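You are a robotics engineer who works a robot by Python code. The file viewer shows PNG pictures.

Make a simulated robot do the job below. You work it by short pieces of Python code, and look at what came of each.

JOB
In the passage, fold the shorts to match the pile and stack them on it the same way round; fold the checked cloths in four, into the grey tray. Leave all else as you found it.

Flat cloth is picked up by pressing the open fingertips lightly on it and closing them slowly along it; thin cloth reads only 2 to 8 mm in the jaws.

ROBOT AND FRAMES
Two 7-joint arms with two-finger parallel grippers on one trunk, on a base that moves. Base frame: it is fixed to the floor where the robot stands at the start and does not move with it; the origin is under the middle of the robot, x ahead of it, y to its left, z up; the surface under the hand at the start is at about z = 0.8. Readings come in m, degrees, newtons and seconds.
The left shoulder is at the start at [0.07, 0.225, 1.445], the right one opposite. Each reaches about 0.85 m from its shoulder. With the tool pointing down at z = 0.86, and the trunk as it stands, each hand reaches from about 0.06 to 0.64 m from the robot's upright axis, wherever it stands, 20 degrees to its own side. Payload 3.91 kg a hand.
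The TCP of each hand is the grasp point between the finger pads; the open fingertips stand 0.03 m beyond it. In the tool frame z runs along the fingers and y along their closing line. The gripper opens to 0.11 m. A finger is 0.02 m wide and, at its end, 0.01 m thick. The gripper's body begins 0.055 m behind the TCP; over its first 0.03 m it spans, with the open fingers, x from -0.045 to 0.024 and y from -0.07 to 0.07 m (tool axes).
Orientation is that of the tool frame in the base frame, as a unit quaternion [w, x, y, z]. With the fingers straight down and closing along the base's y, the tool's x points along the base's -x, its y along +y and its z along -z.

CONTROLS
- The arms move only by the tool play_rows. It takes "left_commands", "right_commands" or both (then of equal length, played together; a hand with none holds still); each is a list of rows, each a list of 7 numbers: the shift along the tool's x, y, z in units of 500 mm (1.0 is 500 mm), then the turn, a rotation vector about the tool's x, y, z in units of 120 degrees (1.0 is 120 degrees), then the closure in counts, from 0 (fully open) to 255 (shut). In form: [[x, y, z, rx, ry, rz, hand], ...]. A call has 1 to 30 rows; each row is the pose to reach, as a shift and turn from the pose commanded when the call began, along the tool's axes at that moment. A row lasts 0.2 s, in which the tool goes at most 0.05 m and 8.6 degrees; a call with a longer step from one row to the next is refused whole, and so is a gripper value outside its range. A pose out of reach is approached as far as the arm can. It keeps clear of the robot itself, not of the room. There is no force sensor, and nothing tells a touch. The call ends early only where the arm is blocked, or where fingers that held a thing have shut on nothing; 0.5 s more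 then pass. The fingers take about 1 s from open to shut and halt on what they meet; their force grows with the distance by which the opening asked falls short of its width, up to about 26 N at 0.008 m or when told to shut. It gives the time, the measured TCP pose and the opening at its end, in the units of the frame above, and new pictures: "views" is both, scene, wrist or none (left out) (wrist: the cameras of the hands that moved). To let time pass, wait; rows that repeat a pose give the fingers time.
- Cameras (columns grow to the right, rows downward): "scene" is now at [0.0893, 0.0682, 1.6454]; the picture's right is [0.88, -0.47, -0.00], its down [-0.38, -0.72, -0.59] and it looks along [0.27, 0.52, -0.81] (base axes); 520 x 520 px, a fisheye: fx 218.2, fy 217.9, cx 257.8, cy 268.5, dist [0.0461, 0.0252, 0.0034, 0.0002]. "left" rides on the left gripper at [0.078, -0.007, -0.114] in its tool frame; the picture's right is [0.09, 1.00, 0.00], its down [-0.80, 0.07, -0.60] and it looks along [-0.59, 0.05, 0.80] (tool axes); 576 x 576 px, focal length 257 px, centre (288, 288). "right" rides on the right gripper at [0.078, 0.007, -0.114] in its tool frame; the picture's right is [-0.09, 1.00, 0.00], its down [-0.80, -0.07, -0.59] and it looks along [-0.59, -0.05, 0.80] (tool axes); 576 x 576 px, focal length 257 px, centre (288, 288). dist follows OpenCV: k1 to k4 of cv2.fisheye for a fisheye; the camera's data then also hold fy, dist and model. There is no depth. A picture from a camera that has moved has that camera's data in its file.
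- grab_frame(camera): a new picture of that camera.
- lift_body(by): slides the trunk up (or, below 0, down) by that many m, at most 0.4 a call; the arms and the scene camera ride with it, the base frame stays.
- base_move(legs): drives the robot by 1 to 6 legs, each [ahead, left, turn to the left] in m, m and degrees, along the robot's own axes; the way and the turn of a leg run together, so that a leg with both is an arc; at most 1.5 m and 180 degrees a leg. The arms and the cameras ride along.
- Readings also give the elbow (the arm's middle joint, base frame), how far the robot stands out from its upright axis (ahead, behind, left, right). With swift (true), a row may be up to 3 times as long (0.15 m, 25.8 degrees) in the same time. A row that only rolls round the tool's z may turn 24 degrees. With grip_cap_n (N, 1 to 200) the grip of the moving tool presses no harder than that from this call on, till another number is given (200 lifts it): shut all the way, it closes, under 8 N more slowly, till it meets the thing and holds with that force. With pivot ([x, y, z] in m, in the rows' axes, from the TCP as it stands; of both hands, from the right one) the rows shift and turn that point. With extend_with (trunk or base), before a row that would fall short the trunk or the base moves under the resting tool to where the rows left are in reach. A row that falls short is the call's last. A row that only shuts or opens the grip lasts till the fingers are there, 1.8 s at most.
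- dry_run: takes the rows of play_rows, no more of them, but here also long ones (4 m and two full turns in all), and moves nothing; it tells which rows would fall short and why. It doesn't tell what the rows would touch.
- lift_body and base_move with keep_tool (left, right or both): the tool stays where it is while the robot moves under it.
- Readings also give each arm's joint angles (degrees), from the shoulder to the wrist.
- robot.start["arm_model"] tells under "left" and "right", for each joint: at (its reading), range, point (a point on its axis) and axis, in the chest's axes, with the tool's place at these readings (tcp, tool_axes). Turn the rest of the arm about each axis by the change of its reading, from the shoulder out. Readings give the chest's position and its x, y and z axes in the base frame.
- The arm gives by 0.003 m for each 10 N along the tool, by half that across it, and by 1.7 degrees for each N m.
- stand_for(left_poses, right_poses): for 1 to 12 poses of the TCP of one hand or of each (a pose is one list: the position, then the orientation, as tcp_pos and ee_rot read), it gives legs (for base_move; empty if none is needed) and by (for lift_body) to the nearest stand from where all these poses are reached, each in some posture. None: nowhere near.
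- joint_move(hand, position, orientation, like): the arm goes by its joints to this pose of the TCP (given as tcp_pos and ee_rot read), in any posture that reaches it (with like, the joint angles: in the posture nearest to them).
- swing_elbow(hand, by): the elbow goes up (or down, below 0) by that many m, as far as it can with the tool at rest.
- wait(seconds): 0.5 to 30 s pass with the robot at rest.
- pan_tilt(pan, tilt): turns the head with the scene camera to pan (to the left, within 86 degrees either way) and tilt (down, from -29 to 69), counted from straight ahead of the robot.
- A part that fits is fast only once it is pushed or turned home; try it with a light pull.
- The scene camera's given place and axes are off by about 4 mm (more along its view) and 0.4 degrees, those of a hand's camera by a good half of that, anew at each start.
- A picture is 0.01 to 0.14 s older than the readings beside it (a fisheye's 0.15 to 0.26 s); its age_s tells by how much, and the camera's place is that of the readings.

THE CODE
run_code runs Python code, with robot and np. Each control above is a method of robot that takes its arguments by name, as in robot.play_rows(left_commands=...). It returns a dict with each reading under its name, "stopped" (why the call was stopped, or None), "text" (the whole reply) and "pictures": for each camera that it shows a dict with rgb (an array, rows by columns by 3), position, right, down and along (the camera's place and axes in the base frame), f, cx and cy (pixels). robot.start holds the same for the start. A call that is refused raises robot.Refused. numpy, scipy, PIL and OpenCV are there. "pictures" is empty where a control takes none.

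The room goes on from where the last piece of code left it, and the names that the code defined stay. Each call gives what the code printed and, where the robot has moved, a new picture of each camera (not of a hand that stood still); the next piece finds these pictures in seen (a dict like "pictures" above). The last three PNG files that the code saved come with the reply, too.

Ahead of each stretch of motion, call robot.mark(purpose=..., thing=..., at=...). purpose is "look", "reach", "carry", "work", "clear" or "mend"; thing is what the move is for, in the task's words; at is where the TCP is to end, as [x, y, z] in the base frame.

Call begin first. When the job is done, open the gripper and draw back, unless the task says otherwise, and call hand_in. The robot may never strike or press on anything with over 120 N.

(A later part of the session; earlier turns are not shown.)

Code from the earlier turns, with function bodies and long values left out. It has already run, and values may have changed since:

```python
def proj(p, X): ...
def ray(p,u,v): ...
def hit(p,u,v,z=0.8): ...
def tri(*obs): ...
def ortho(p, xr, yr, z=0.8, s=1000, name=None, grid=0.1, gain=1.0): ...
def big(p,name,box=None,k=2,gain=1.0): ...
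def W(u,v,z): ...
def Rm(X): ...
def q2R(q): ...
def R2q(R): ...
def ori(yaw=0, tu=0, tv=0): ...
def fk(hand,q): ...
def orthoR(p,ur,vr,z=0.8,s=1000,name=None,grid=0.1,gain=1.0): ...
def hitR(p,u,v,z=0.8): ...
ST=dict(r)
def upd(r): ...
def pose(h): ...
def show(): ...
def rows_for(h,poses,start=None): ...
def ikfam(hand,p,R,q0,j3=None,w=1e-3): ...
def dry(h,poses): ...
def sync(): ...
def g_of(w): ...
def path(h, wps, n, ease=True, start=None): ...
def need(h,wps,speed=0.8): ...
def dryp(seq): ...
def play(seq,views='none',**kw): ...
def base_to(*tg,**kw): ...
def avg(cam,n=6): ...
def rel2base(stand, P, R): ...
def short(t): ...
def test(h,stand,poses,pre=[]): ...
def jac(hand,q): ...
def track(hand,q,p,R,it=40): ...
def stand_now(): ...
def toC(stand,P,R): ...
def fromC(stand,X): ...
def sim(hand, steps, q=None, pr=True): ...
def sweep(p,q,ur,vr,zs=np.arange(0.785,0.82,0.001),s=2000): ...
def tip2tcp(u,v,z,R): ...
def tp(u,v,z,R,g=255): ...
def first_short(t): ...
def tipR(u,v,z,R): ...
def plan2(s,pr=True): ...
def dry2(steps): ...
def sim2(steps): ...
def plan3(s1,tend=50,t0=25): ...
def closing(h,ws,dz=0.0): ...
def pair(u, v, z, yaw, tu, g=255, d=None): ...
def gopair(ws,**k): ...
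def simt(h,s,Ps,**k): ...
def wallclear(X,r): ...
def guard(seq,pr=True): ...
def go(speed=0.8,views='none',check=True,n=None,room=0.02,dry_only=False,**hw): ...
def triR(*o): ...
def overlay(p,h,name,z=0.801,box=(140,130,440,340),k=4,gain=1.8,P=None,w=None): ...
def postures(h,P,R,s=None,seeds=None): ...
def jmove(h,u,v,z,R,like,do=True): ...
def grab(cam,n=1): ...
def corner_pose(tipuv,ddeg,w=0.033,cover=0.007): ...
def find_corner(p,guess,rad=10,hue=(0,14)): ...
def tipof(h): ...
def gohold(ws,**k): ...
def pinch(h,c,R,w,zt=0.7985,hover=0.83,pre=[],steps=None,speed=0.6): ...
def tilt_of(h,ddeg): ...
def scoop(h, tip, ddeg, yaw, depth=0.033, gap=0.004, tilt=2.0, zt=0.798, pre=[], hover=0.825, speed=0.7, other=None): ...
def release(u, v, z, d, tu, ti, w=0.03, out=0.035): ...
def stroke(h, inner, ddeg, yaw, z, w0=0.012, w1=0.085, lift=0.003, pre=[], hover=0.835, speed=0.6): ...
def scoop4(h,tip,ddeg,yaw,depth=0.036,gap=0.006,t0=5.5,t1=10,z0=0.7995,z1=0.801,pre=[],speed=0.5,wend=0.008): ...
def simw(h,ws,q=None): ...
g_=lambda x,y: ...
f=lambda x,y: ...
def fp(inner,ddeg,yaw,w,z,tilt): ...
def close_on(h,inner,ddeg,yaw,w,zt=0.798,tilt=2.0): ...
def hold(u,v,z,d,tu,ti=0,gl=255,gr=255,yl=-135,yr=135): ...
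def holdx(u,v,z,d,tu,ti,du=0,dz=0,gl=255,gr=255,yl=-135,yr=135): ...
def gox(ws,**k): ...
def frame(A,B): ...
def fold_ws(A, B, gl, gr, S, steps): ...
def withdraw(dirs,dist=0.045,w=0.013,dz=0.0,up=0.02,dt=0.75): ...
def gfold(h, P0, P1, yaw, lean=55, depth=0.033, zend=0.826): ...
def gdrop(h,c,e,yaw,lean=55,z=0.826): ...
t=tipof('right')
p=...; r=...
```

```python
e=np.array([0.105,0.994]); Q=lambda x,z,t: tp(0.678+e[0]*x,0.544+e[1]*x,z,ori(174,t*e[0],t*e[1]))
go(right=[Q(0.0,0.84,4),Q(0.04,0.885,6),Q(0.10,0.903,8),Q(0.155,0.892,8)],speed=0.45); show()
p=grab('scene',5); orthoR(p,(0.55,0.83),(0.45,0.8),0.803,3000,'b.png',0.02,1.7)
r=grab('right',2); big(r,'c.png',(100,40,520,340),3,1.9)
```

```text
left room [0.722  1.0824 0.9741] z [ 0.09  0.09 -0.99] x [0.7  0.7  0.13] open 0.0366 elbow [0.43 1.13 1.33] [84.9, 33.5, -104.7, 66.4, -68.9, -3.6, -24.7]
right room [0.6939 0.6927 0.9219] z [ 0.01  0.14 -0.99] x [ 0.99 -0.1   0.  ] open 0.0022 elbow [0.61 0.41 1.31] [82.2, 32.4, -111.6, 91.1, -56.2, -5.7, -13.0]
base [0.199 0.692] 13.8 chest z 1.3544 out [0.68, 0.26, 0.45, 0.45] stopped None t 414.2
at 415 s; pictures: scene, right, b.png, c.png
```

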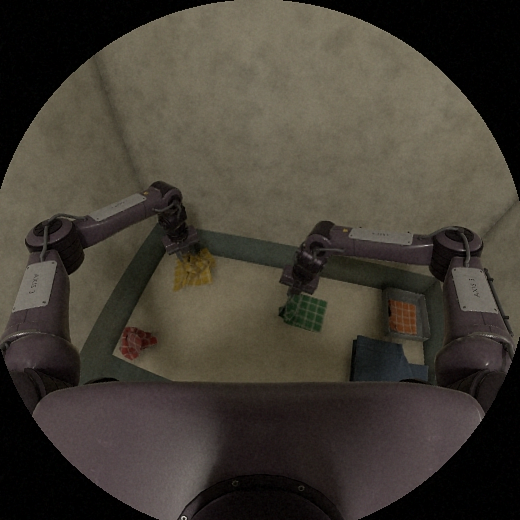

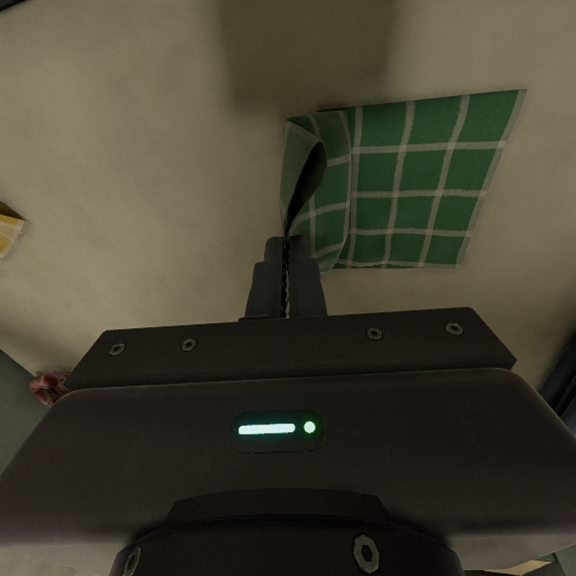

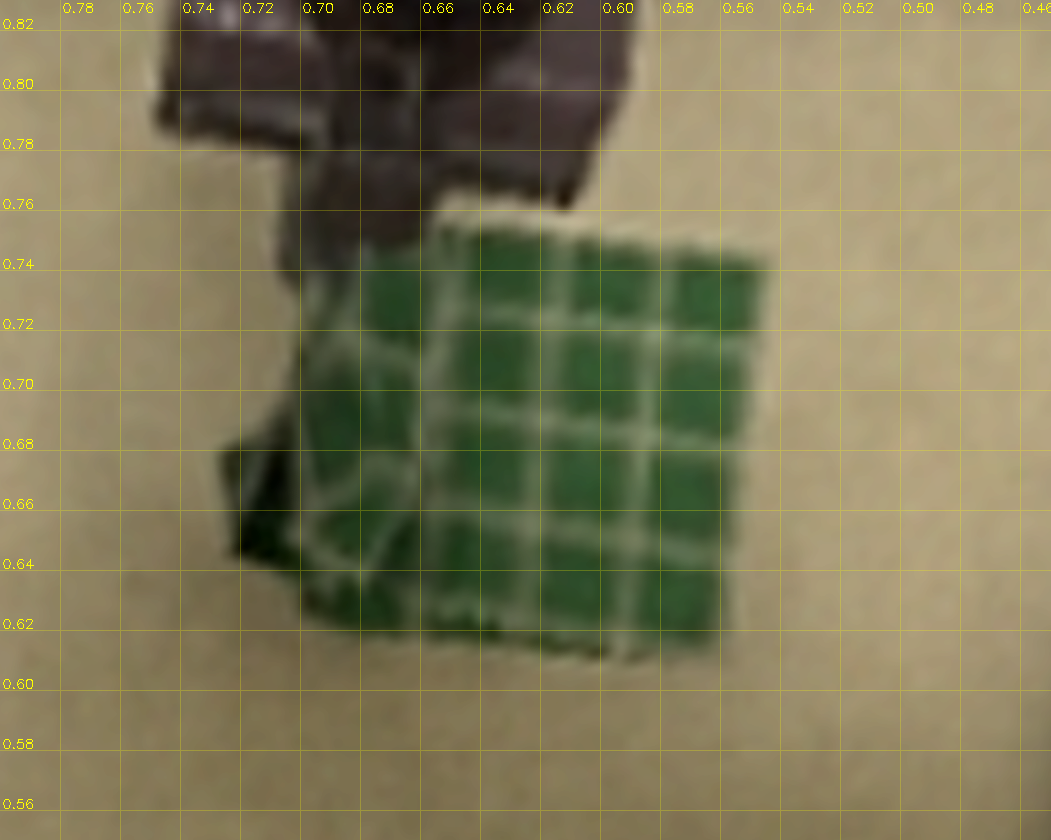

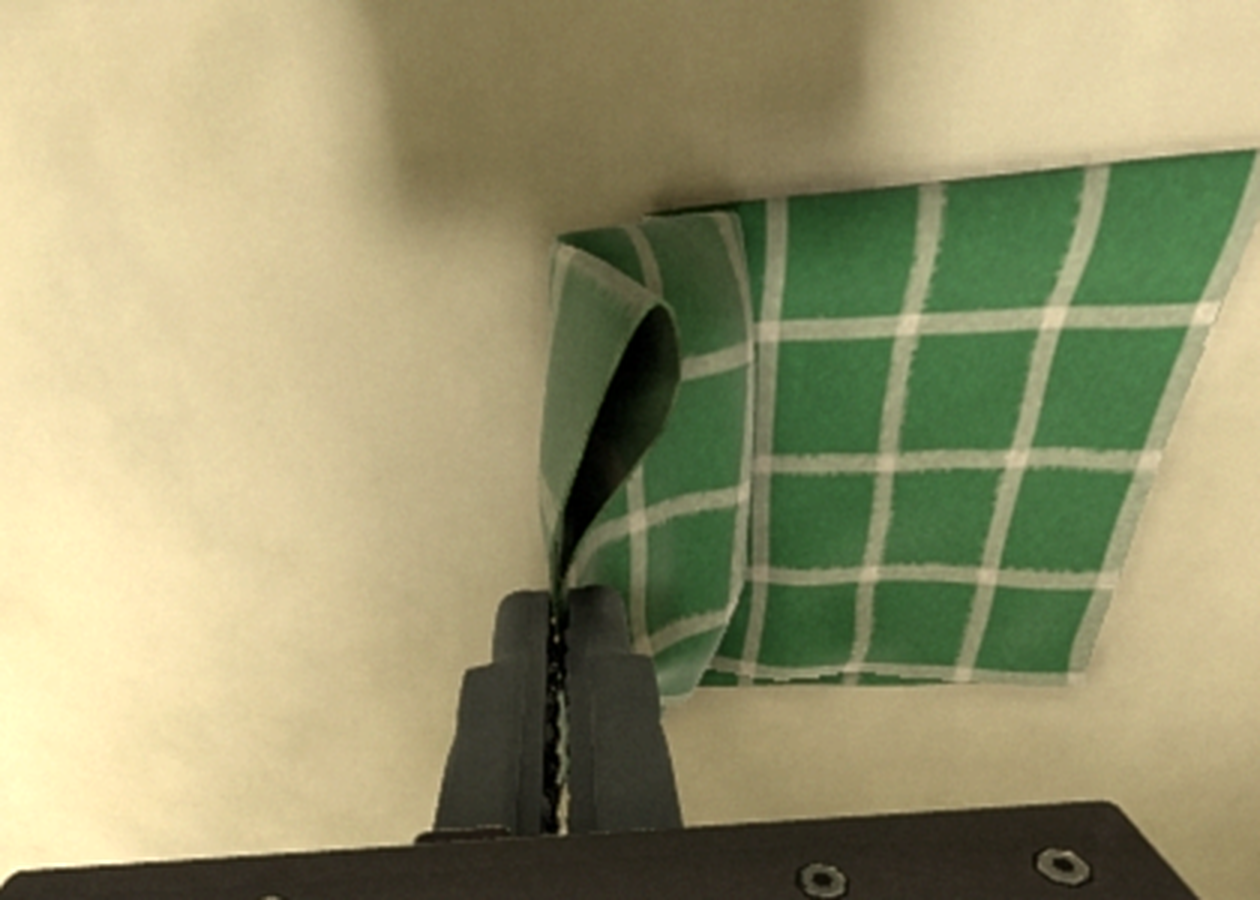

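```python
Q=lambda x,z,t: tp(0.678+e[0]*x,0.549+e[1]*x,z,ori(174,t*e[0],t*e[1]))
go(right=[Q(0.125,0.917,12),Q(0.075,0.903,20),Q(0.036,0.866,30),Q(0.016,0.826,35)],speed=0.4); show()
p=grab('scene',5); orthoR(p,(0.55,0.83),(0.45,0.8),0.806,3000,'b.png',0.02,1.7)
r=grab('right',2); big(r,'c.png',(60,40,480,340),3,1.9)
```

```text
left room [0.7221 1.0814 0.9744] z [ 0.09  0.09 -0.99] x [0.7  0.7  0.12] open 0.0366 elbow [0.43 1.13 1.33] [84.9, 33.4, -104.7, 66.2, -69.0, -3.6, -24.8]
right room [0.6778 0.5471 0.8505] z [ 0.06  0.57 -0.82] x [ 0.99 -0.1  -0.  ] open 0.0022 elbow [0.51 0.27 1.29] [66.7, 63.2, -116.9, 91.7, -17.3, 13.1, -44.2]
base [0.199 0.692] 13.8 chest z 1.3539 out [0.68, 0.26, 0.45, 0.56] stopped None t 418.2
at 418 s; pictures: scene, right, b.png, c.png
```

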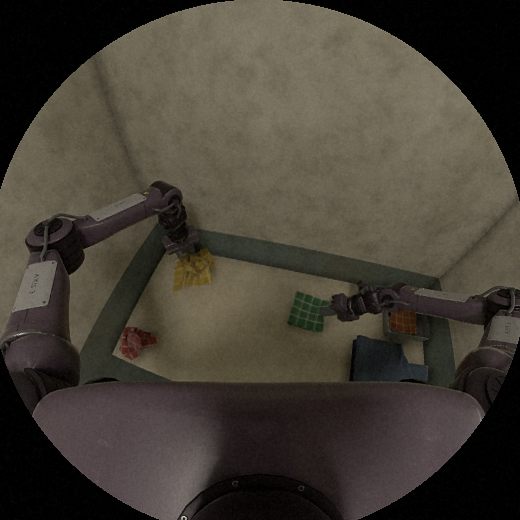

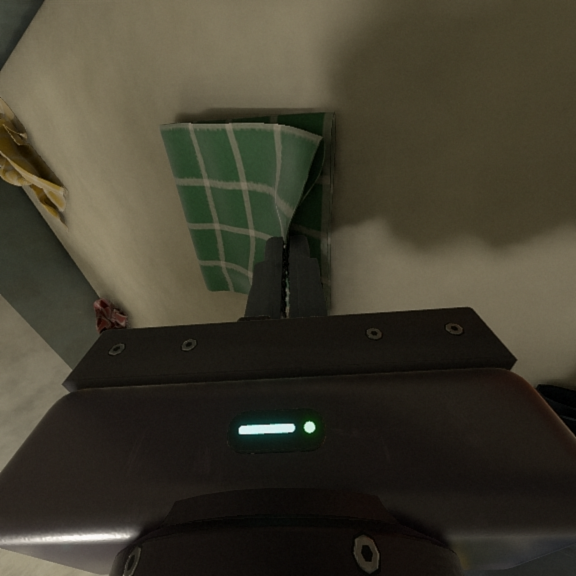

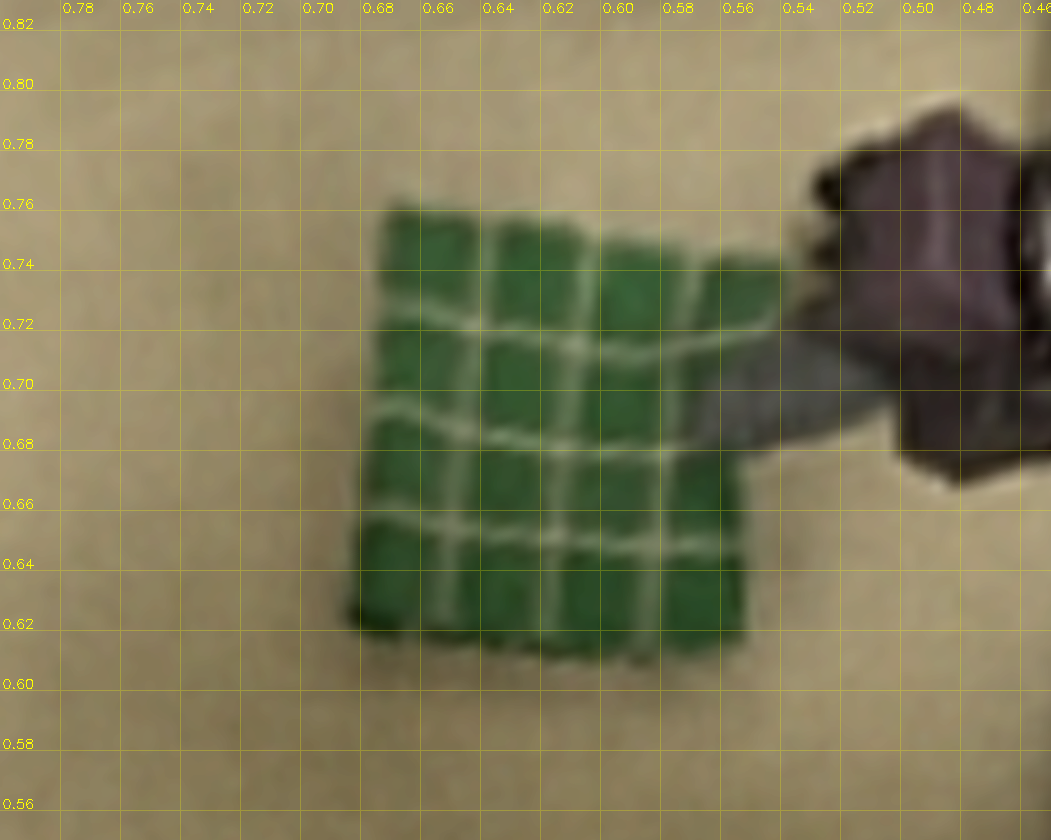

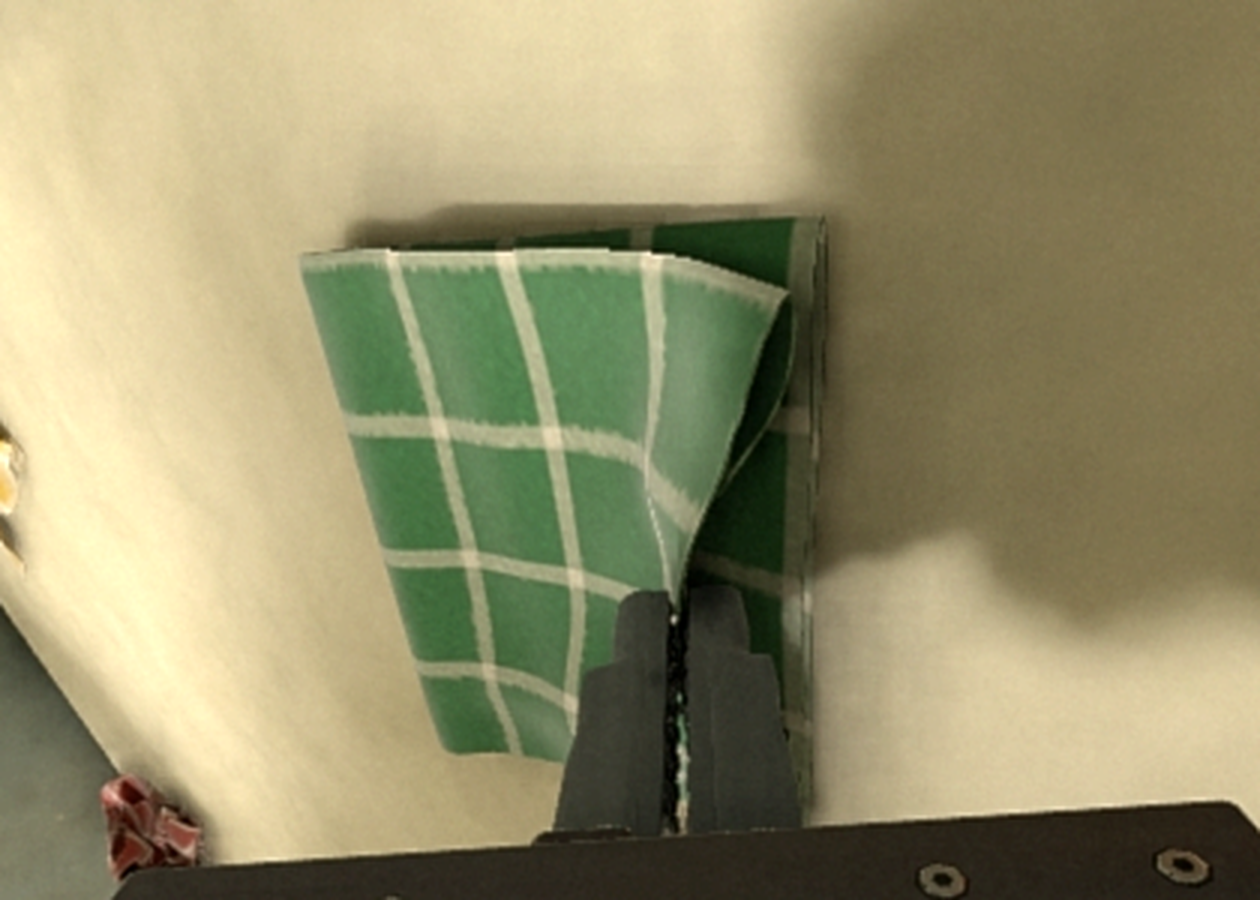

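```python
robot.mark(purpose='clear',thing='green checked cloth',at=list(W(0.679,0.556,0.875)))
Qg=lambda x,z,t,w: tp(0.678+e[0]*x,0.549+e[1]*x,z,ori(174,t*e[0],t*e[1]),g_of(w) if w else 255)
rows=[Qg(0.015,0.821,35,0),Qg(0.014,0.817,35,0),Qg(0.018,0.82,35,0.014),Qg(0.021,0.823,35,0.022),Qg(0.025,0.826,35,0.032),Qg(0.025,0.826,35,0.032),Qg(0.016,0.827,33,0.032),Qg(0.005,0.83,29,0.034),Qg(-0.002,0.838,22,0.037),Qg(0.002,0.844,14,0.04),Qg(0.008,0.845,6,0.042)]
print(short(dryp({'right':rows}))); play({'right':rows})
r=grab('right',3); orthoR(r,(0.58,0.78),(0.5,0.72),0.806,4500,'a.png',0.02,1.9)
p=grab('scene',6); orthoR(p,(0.55,0.83),(0.45,0.8),0.806,3000,'c.png',0.02,1.7)
```

```text
every row is in reach
at 421 s; pictures: scene, right, a.png, c.png
```

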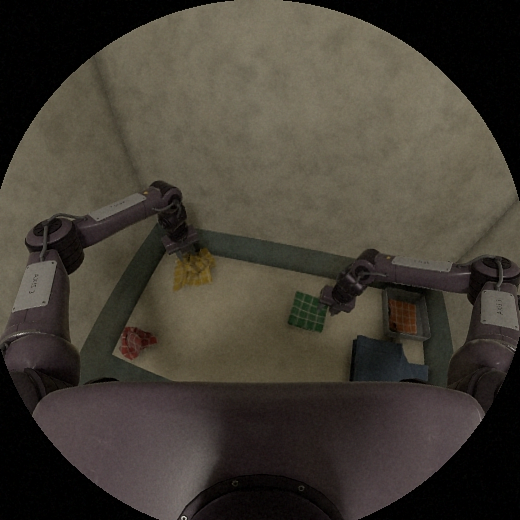

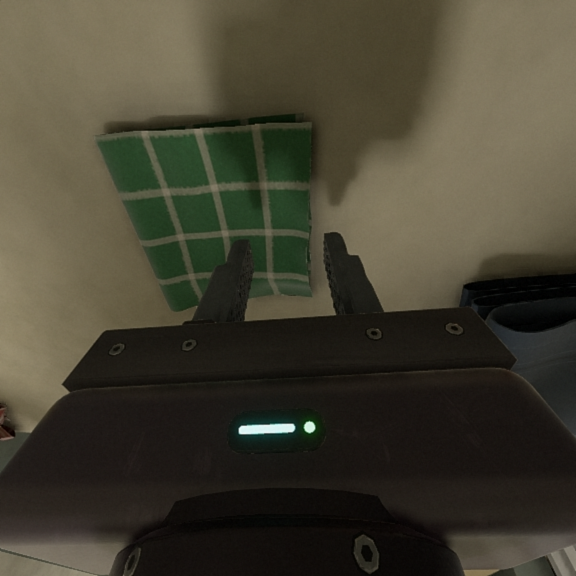

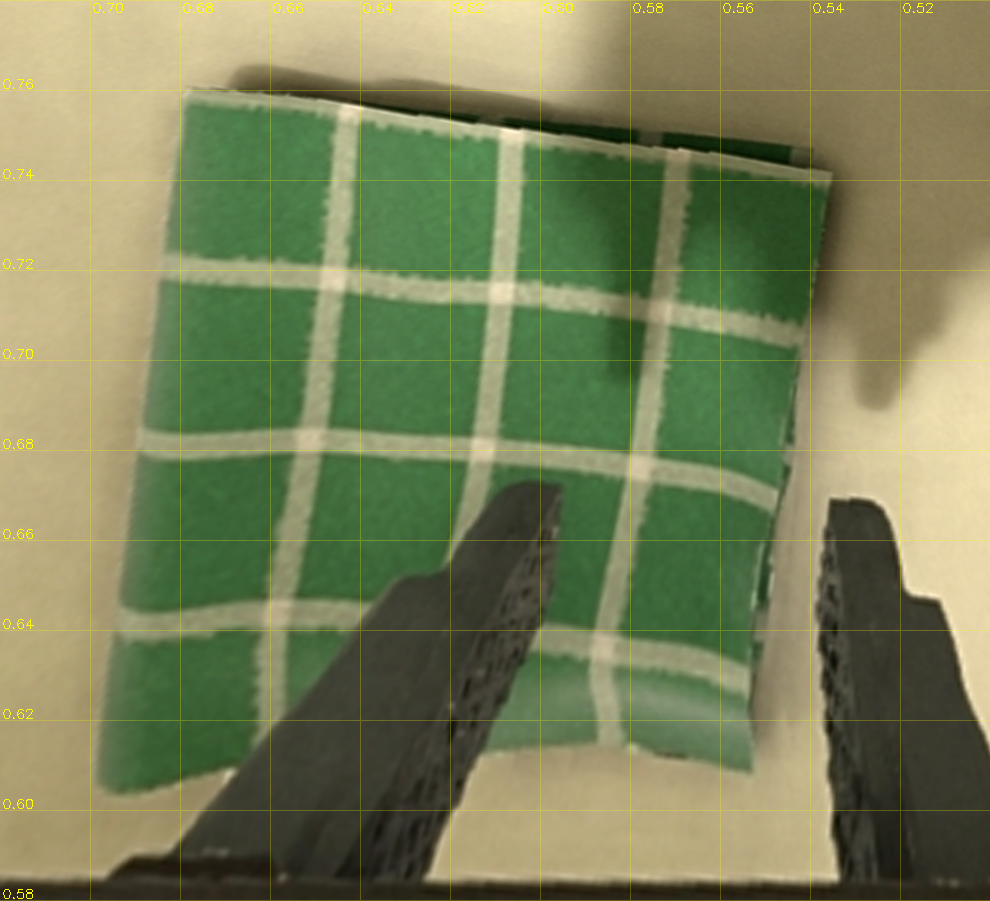

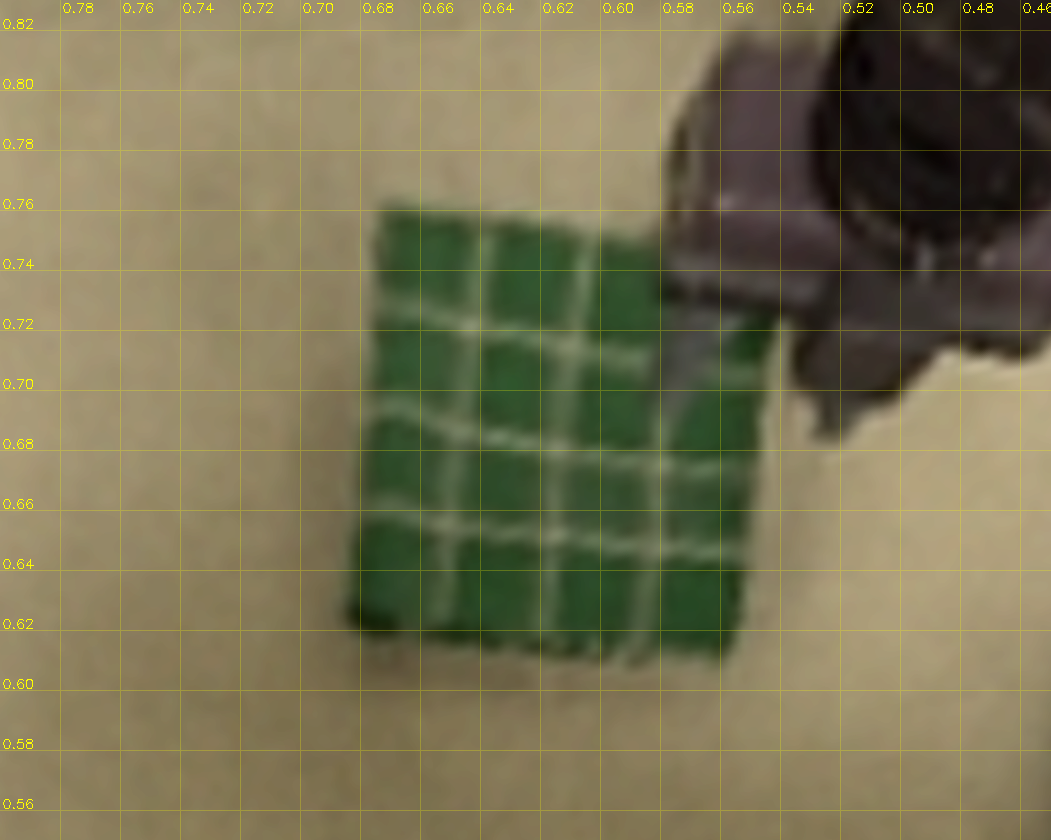

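```python
robot.mark(purpose='reach',thing='green checked cloth',at=list(W(0.682,0.58,0.832)))
scoop4('right',(0.678,0.5445),83,173,depth=0.042,gap=0.006,t0=5.0)
robot.mark(purpose='carry',thing='green checked cloth',at=list(W(0.745,0.245,0.855)))
ws=[tp(0.684,0.60,0.85,ori(173,1,10)),tp(0.688,0.625,0.915,ori(168,1,8)),tp(0.695,0.58,0.97,ori(130,3,0))]
go(right=ws,speed=0.5); show()
r=grab('right',3); big(r,'b.png',(100,30,460,330),3.5,1.9)
p=grab('scene',4); big(p,'c.png',(270,240,400,350),8,1.7)
```

```text
touch [0.6803 0.5629 0.8027] tilt 4.81 open 0.0481
opening 0.0074 [0.6831 0.5828 0.8026]
left room [0.722  1.0818 0.9743] z [ 0.09  0.09 -0.99] x [0.7  0.7  0.12] open 0.0366 elbow [0.43 1.13 1.33] [84.9, 33.4, -104.8, 66.2, -68.9, -3.6, -24.8]
right room [0.6935 0.5796 0.9997] z [ 0.05  0.   -1.  ] x [ 0.64 -0.76  0.03] open 0.0021 elbow [0.57 0.32 1.34] [88.8, 50.6, -105.6, 106.1, -73.1, -8.2, 28.3]
base [0.199 0.692] 13.8 chest z 1.3546 out [0.68, 0.26, 0.45, 0.52] stopped None t 428.7
at 429 s; pictures: scene, right, a.png, b.png, c.png
```

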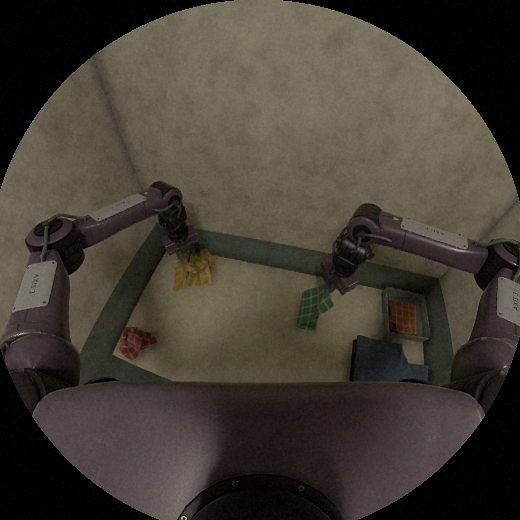

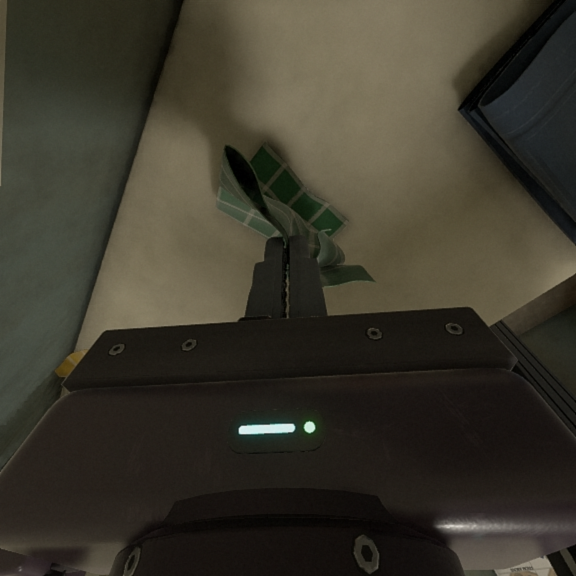

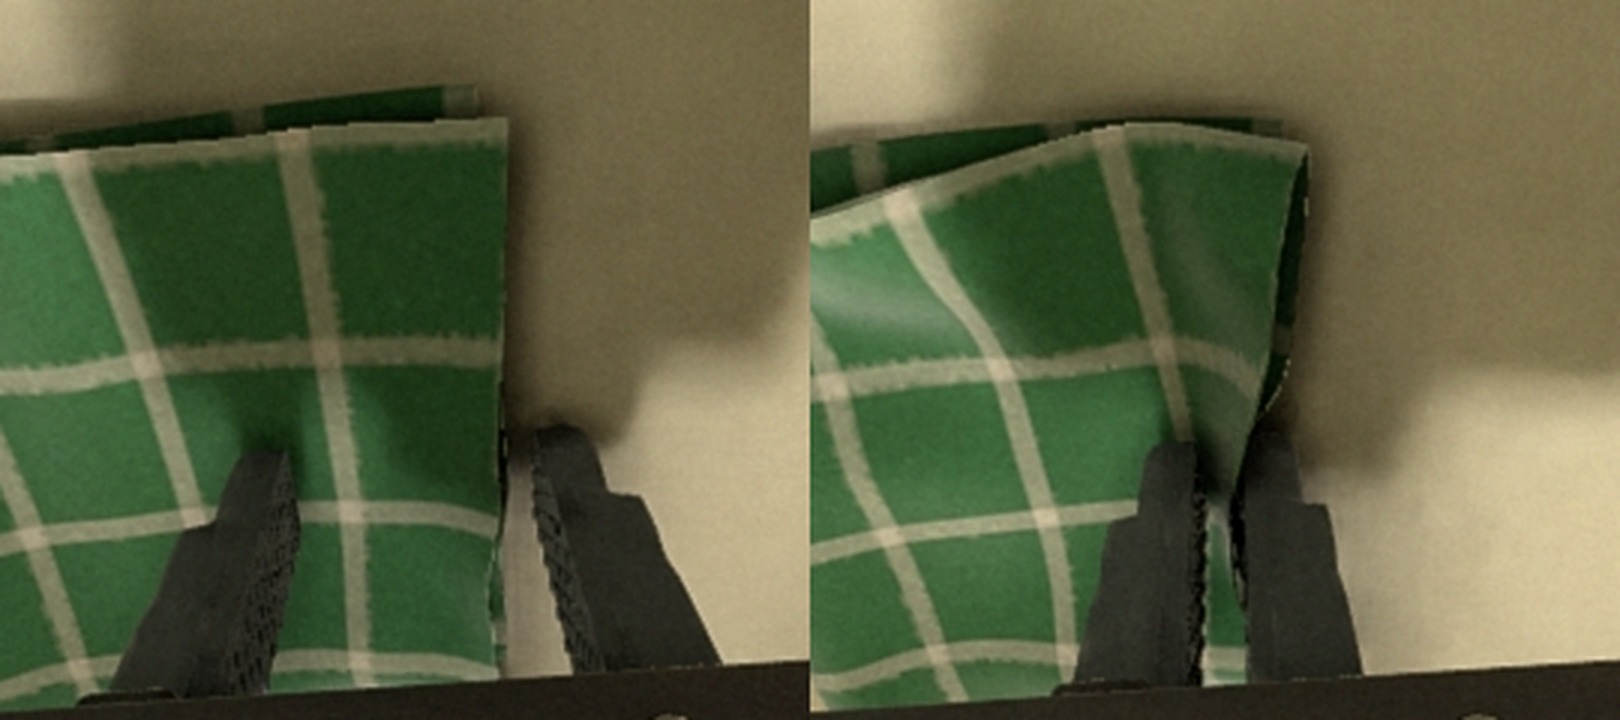

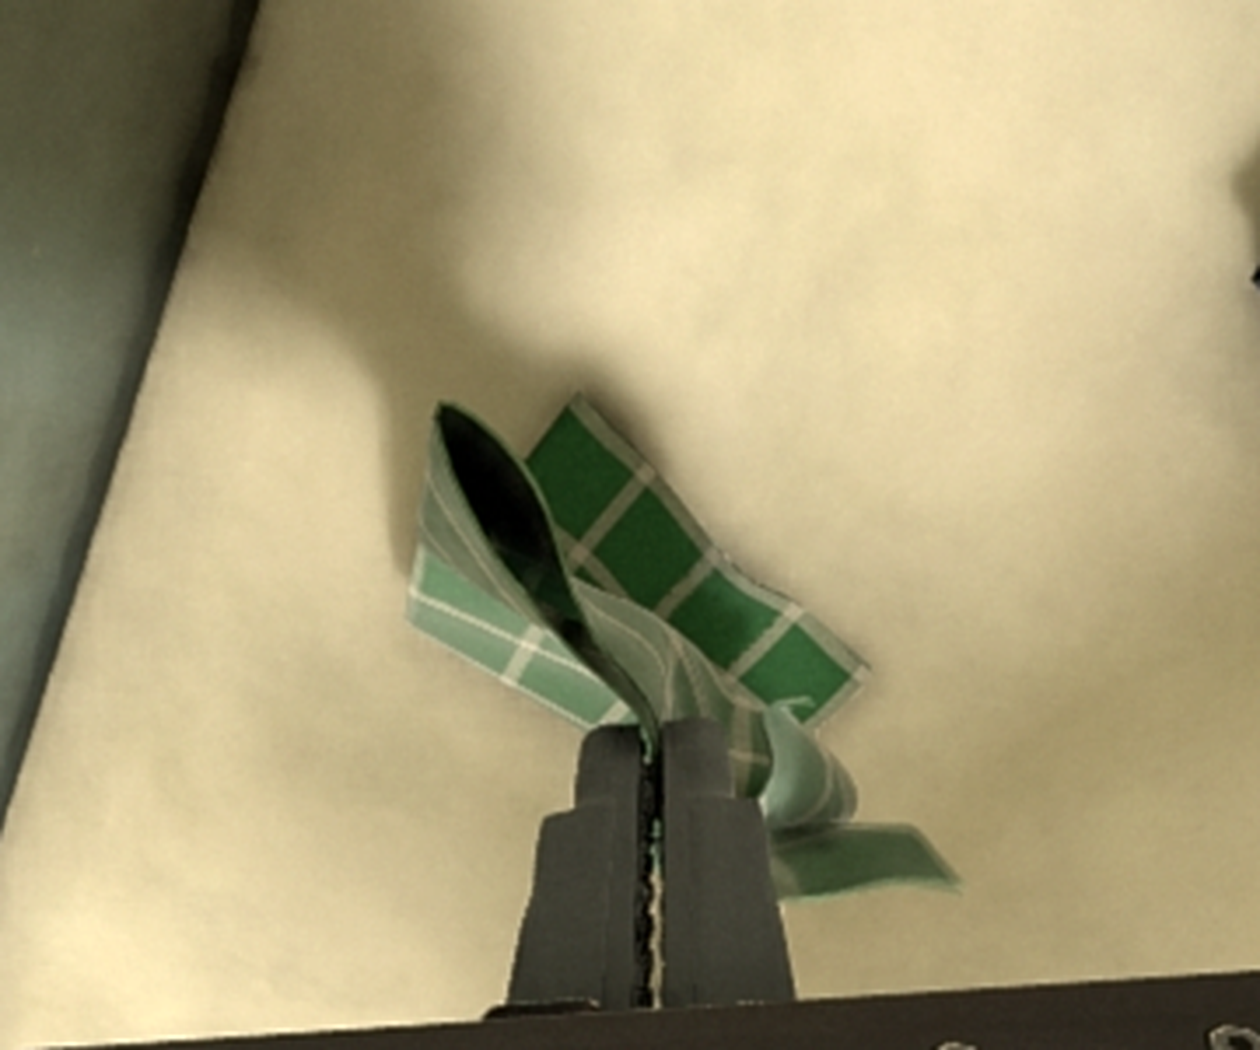

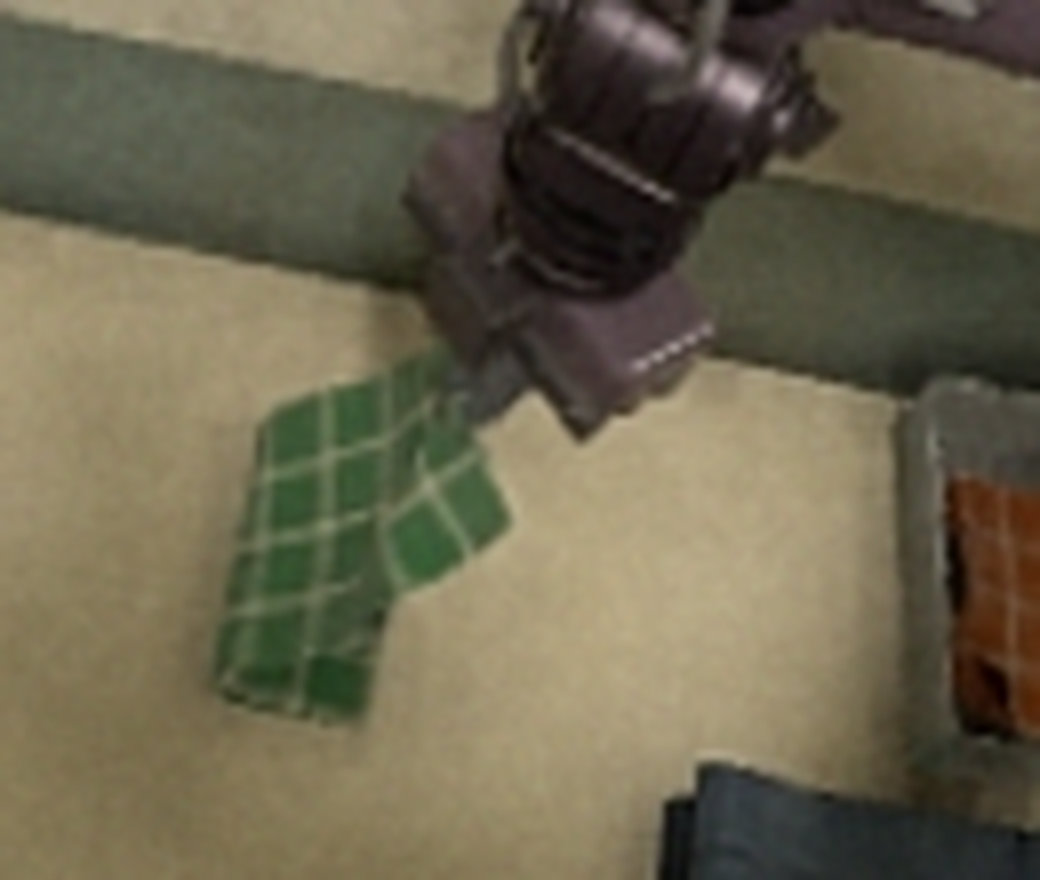

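```python
S_=grab('scene'); R_=grab('right'); L_=grab('left')
```

```text
at 429 s; pictures: none, as the robot has not moved
```

```python
show()
big(S_,'a.png',k=2.2,gain=1.2); big(R_,'b.png',k=1.8,gain=1.4); orthoR(S_,(0.45,0.87),(0.3,0.95),z=0.803,s=1600,name='c.png',gain=1.3)
```

```text
left room [0.722  1.0818 0.9743] z [ 0.09  0.09 -0.99] x [0.7  0.7  0.12] open 0.0366 elbow [0.43 1.13 1.33] [84.9, 33.4, -104.8, 66.2, -68.9, -3.6, -24.8]
right room [0.6935 0.5796 0.9997] z [ 0.05  0.   -1.  ] x [ 0.64 -0.76  0.03] open 0.0021 elbow [0.57 0.32 1.34] [88.8, 50.6, -105.6, 106.1, -73.1, -8.2, 28.3]
base [0.199 0.692] 13.8 chest z 1.3546 out [0.68, 0.26, 0.45, 0.52] stopped None t 428.7
at 429 s; pictures: a.png, b.png, c.png
```

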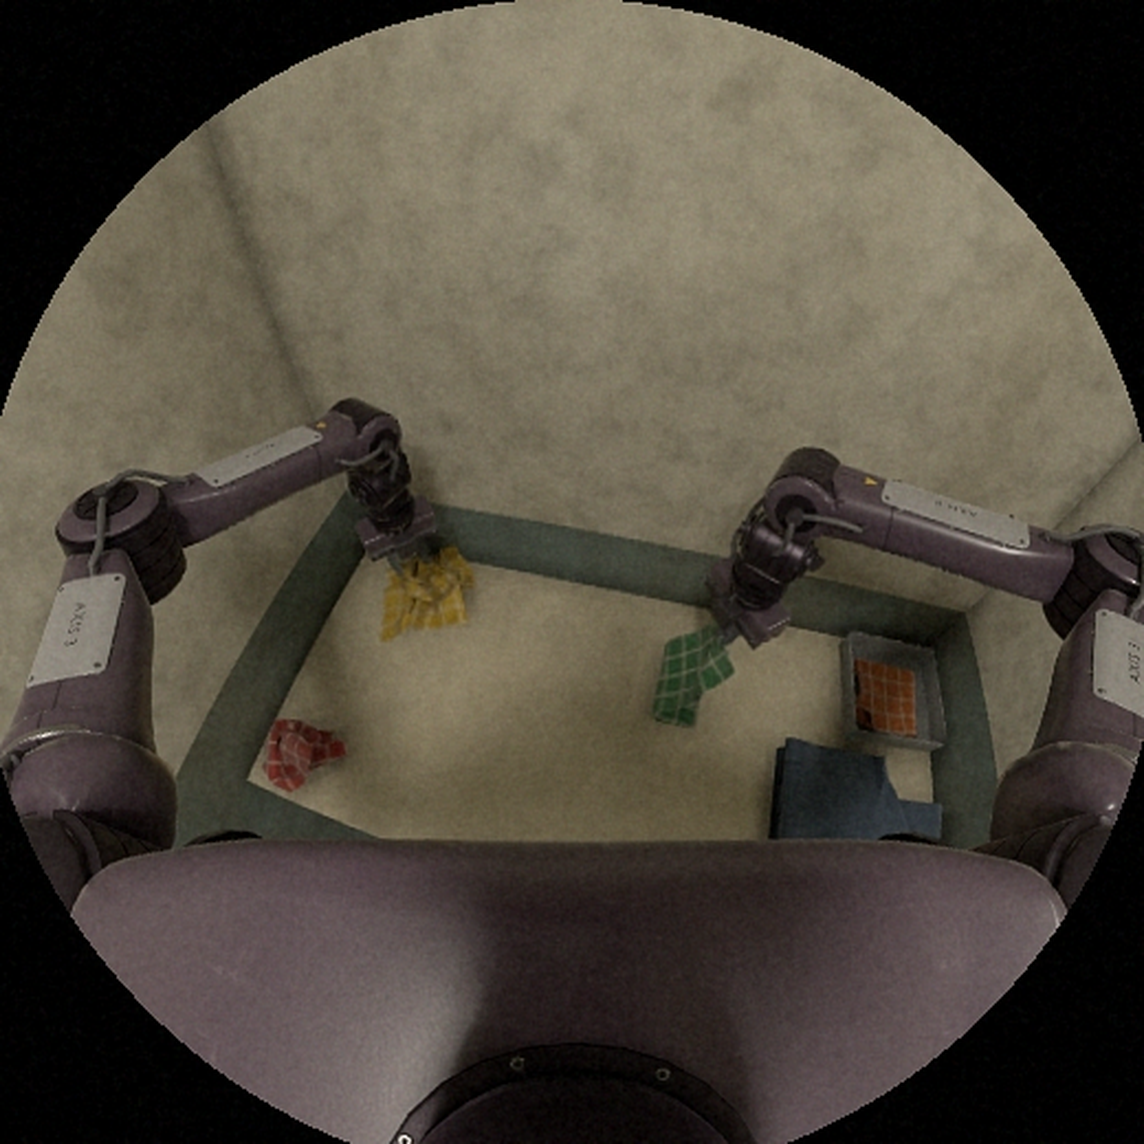

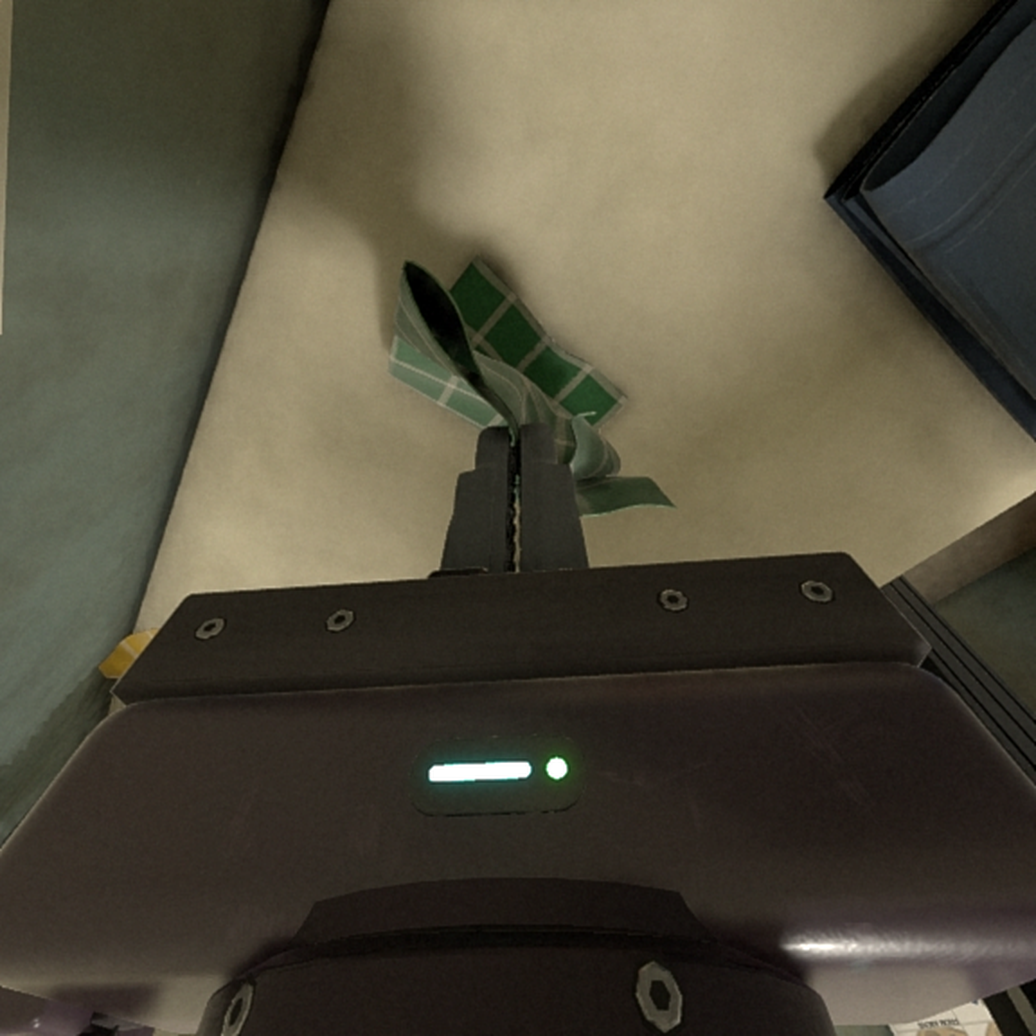

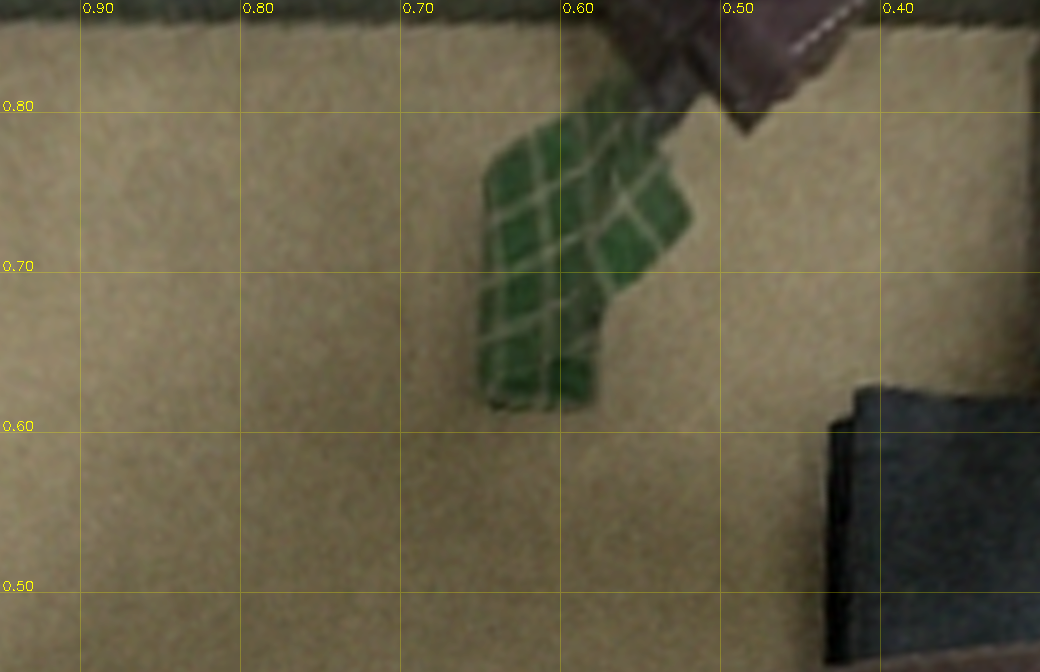

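```python
R_=grab('right',3); L_=grab('left',3)
orthoR(R_,(0.55,0.86),(0.48,0.78),z=0.803,s=3000,name='a.png',gain=1.4,grid=0.05)
big(R_,'b.png',box=(190,120,400,310),k=5,gain=1.6)
big(L_,'c.png',k=1.8,gain=1.4)
for px in [(265,144),(348,221),(311,195)]: print(px,hitR(R_,*px,0.803).round(3))
```

```text
(265, 144) [0.745 0.565 0.803]
(348, 221) [0.614 0.576 0.803]
(311, 195) [0.671 0.578 0.803]
at 429 s; pictures: a.png, b.png, c.png
```

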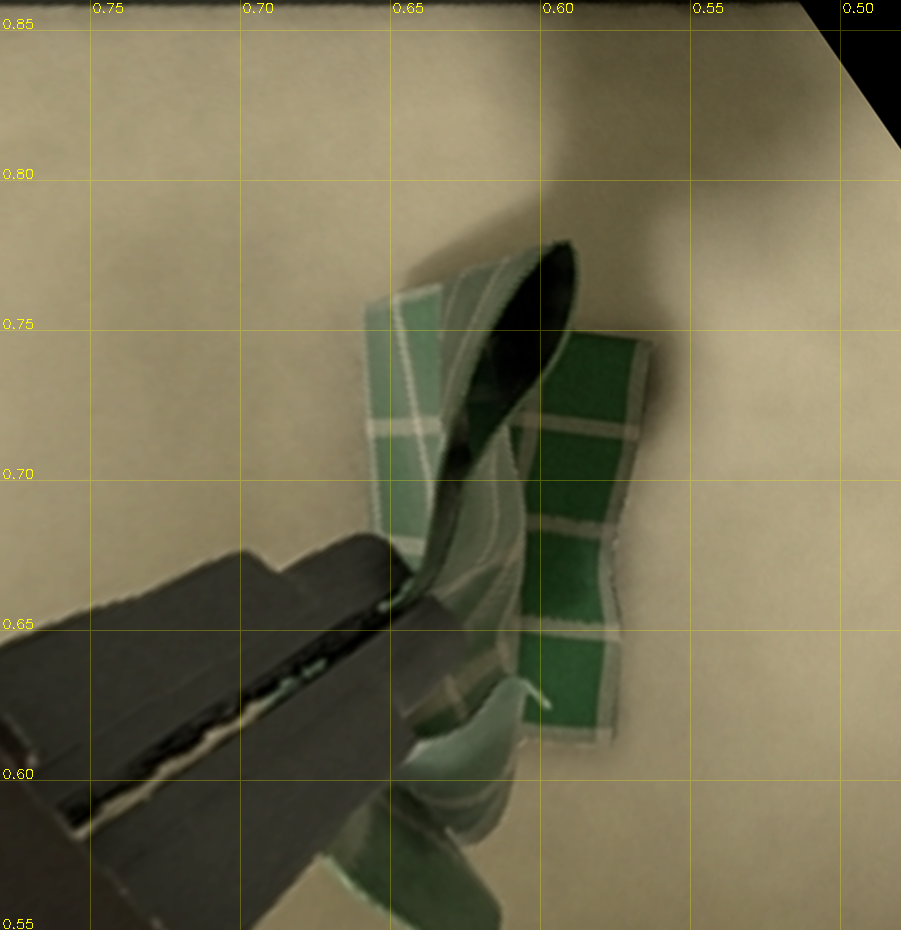

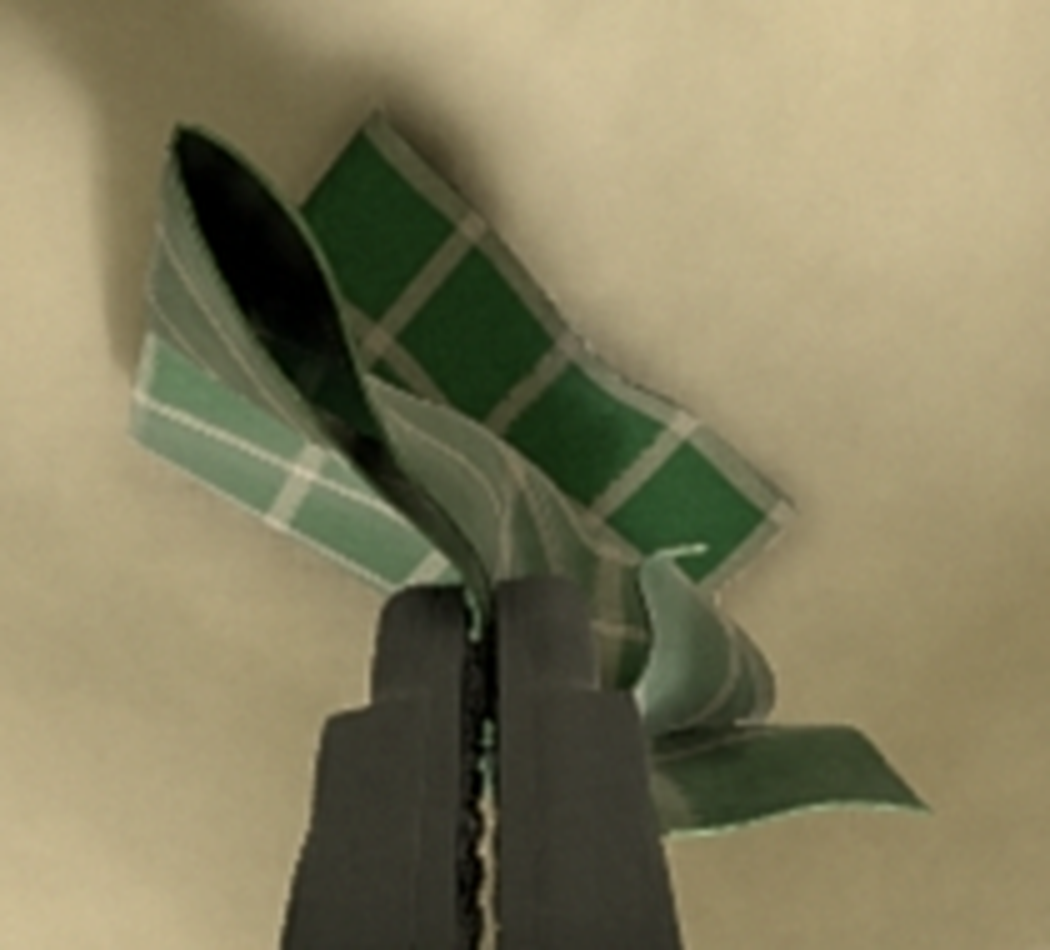

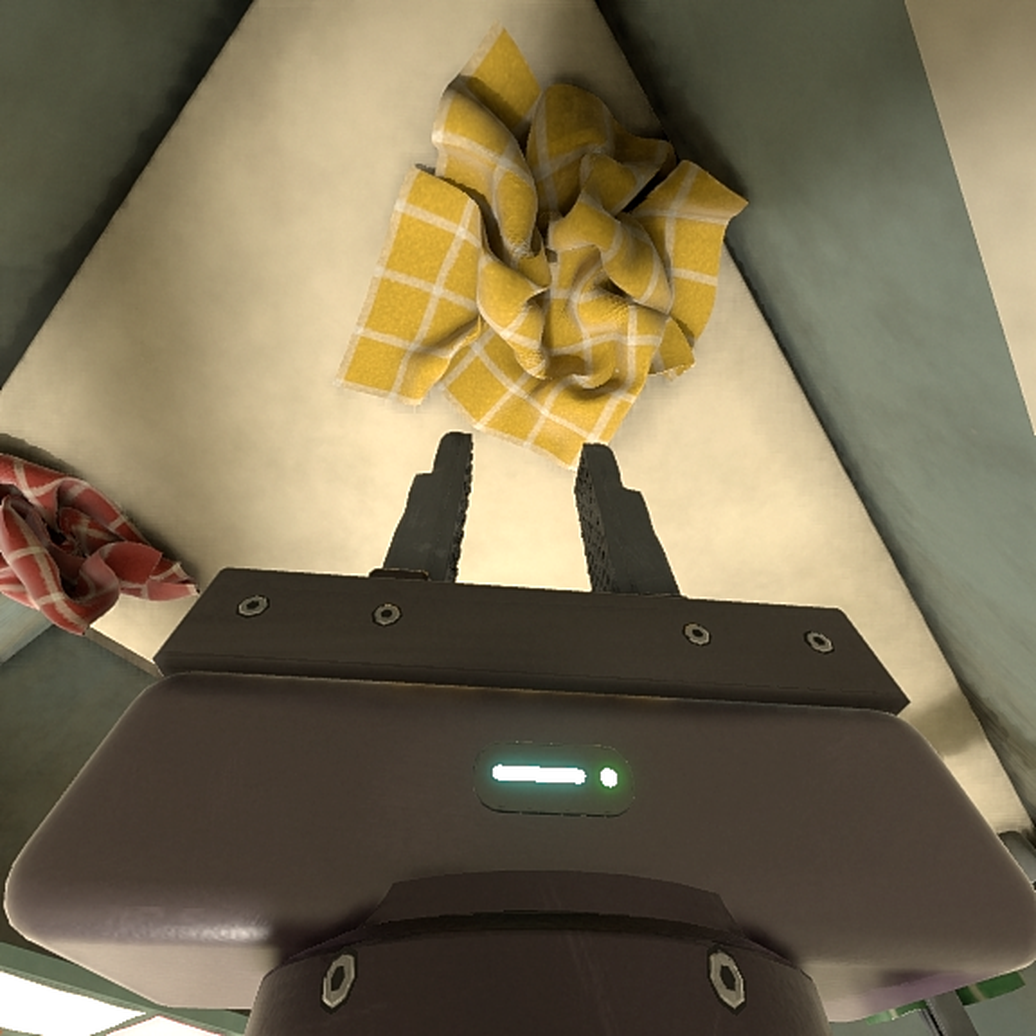

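```python
robot.mark(purpose='mend',thing='green checked cloth',at=list(W(0.693,0.70,0.947)))
go(right=[tp(0.695,0.625,0.962,ori(150,2,2)),tp(0.693,0.675,0.94,ori(170,1,5)),tp(0.692,0.70,0.917,ori(175,1,10))],speed=0.55)
show(); R_=grab('right',3)
orthoR(R_,(0.55,0.86),(0.50,0.82),z=0.803,s=3000,name='a.png',gain=1.4,grid=0.05)
big(R_,'b.png',k=1.8,gain=1.5); S_=grab('scene',3); orthoR(S_,(0.5,0.87),(0.45,0.85),z=0.803,s=2400,name='c.png',gain=1.3)
```

```text
left room [0.722  1.0822 0.9741] z [ 0.09  0.09 -0.99] x [0.7  0.7  0.13] open 0.0366 elbow [0.43 1.13 1.33] [85.0, 33.5, -104.7, 66.4, -69.0, -3.6, -24.7]
right room [0.6908 0.694  0.9471] z [ 0.02  0.17 -0.98] x [ 1.   -0.09  0.01] open 0.0021 elbow [0.6  0.39 1.32] [83.9, 35.6, -109.4, 95.7, -57.5, -5.5, -12.7]
base [0.199 0.692] 13.8 chest z 1.3535 out [0.68, 0.26, 0.45, 0.46] stopped None t 432.9
at 433 s; pictures: scene, right, a.png, b.png, c.png
```

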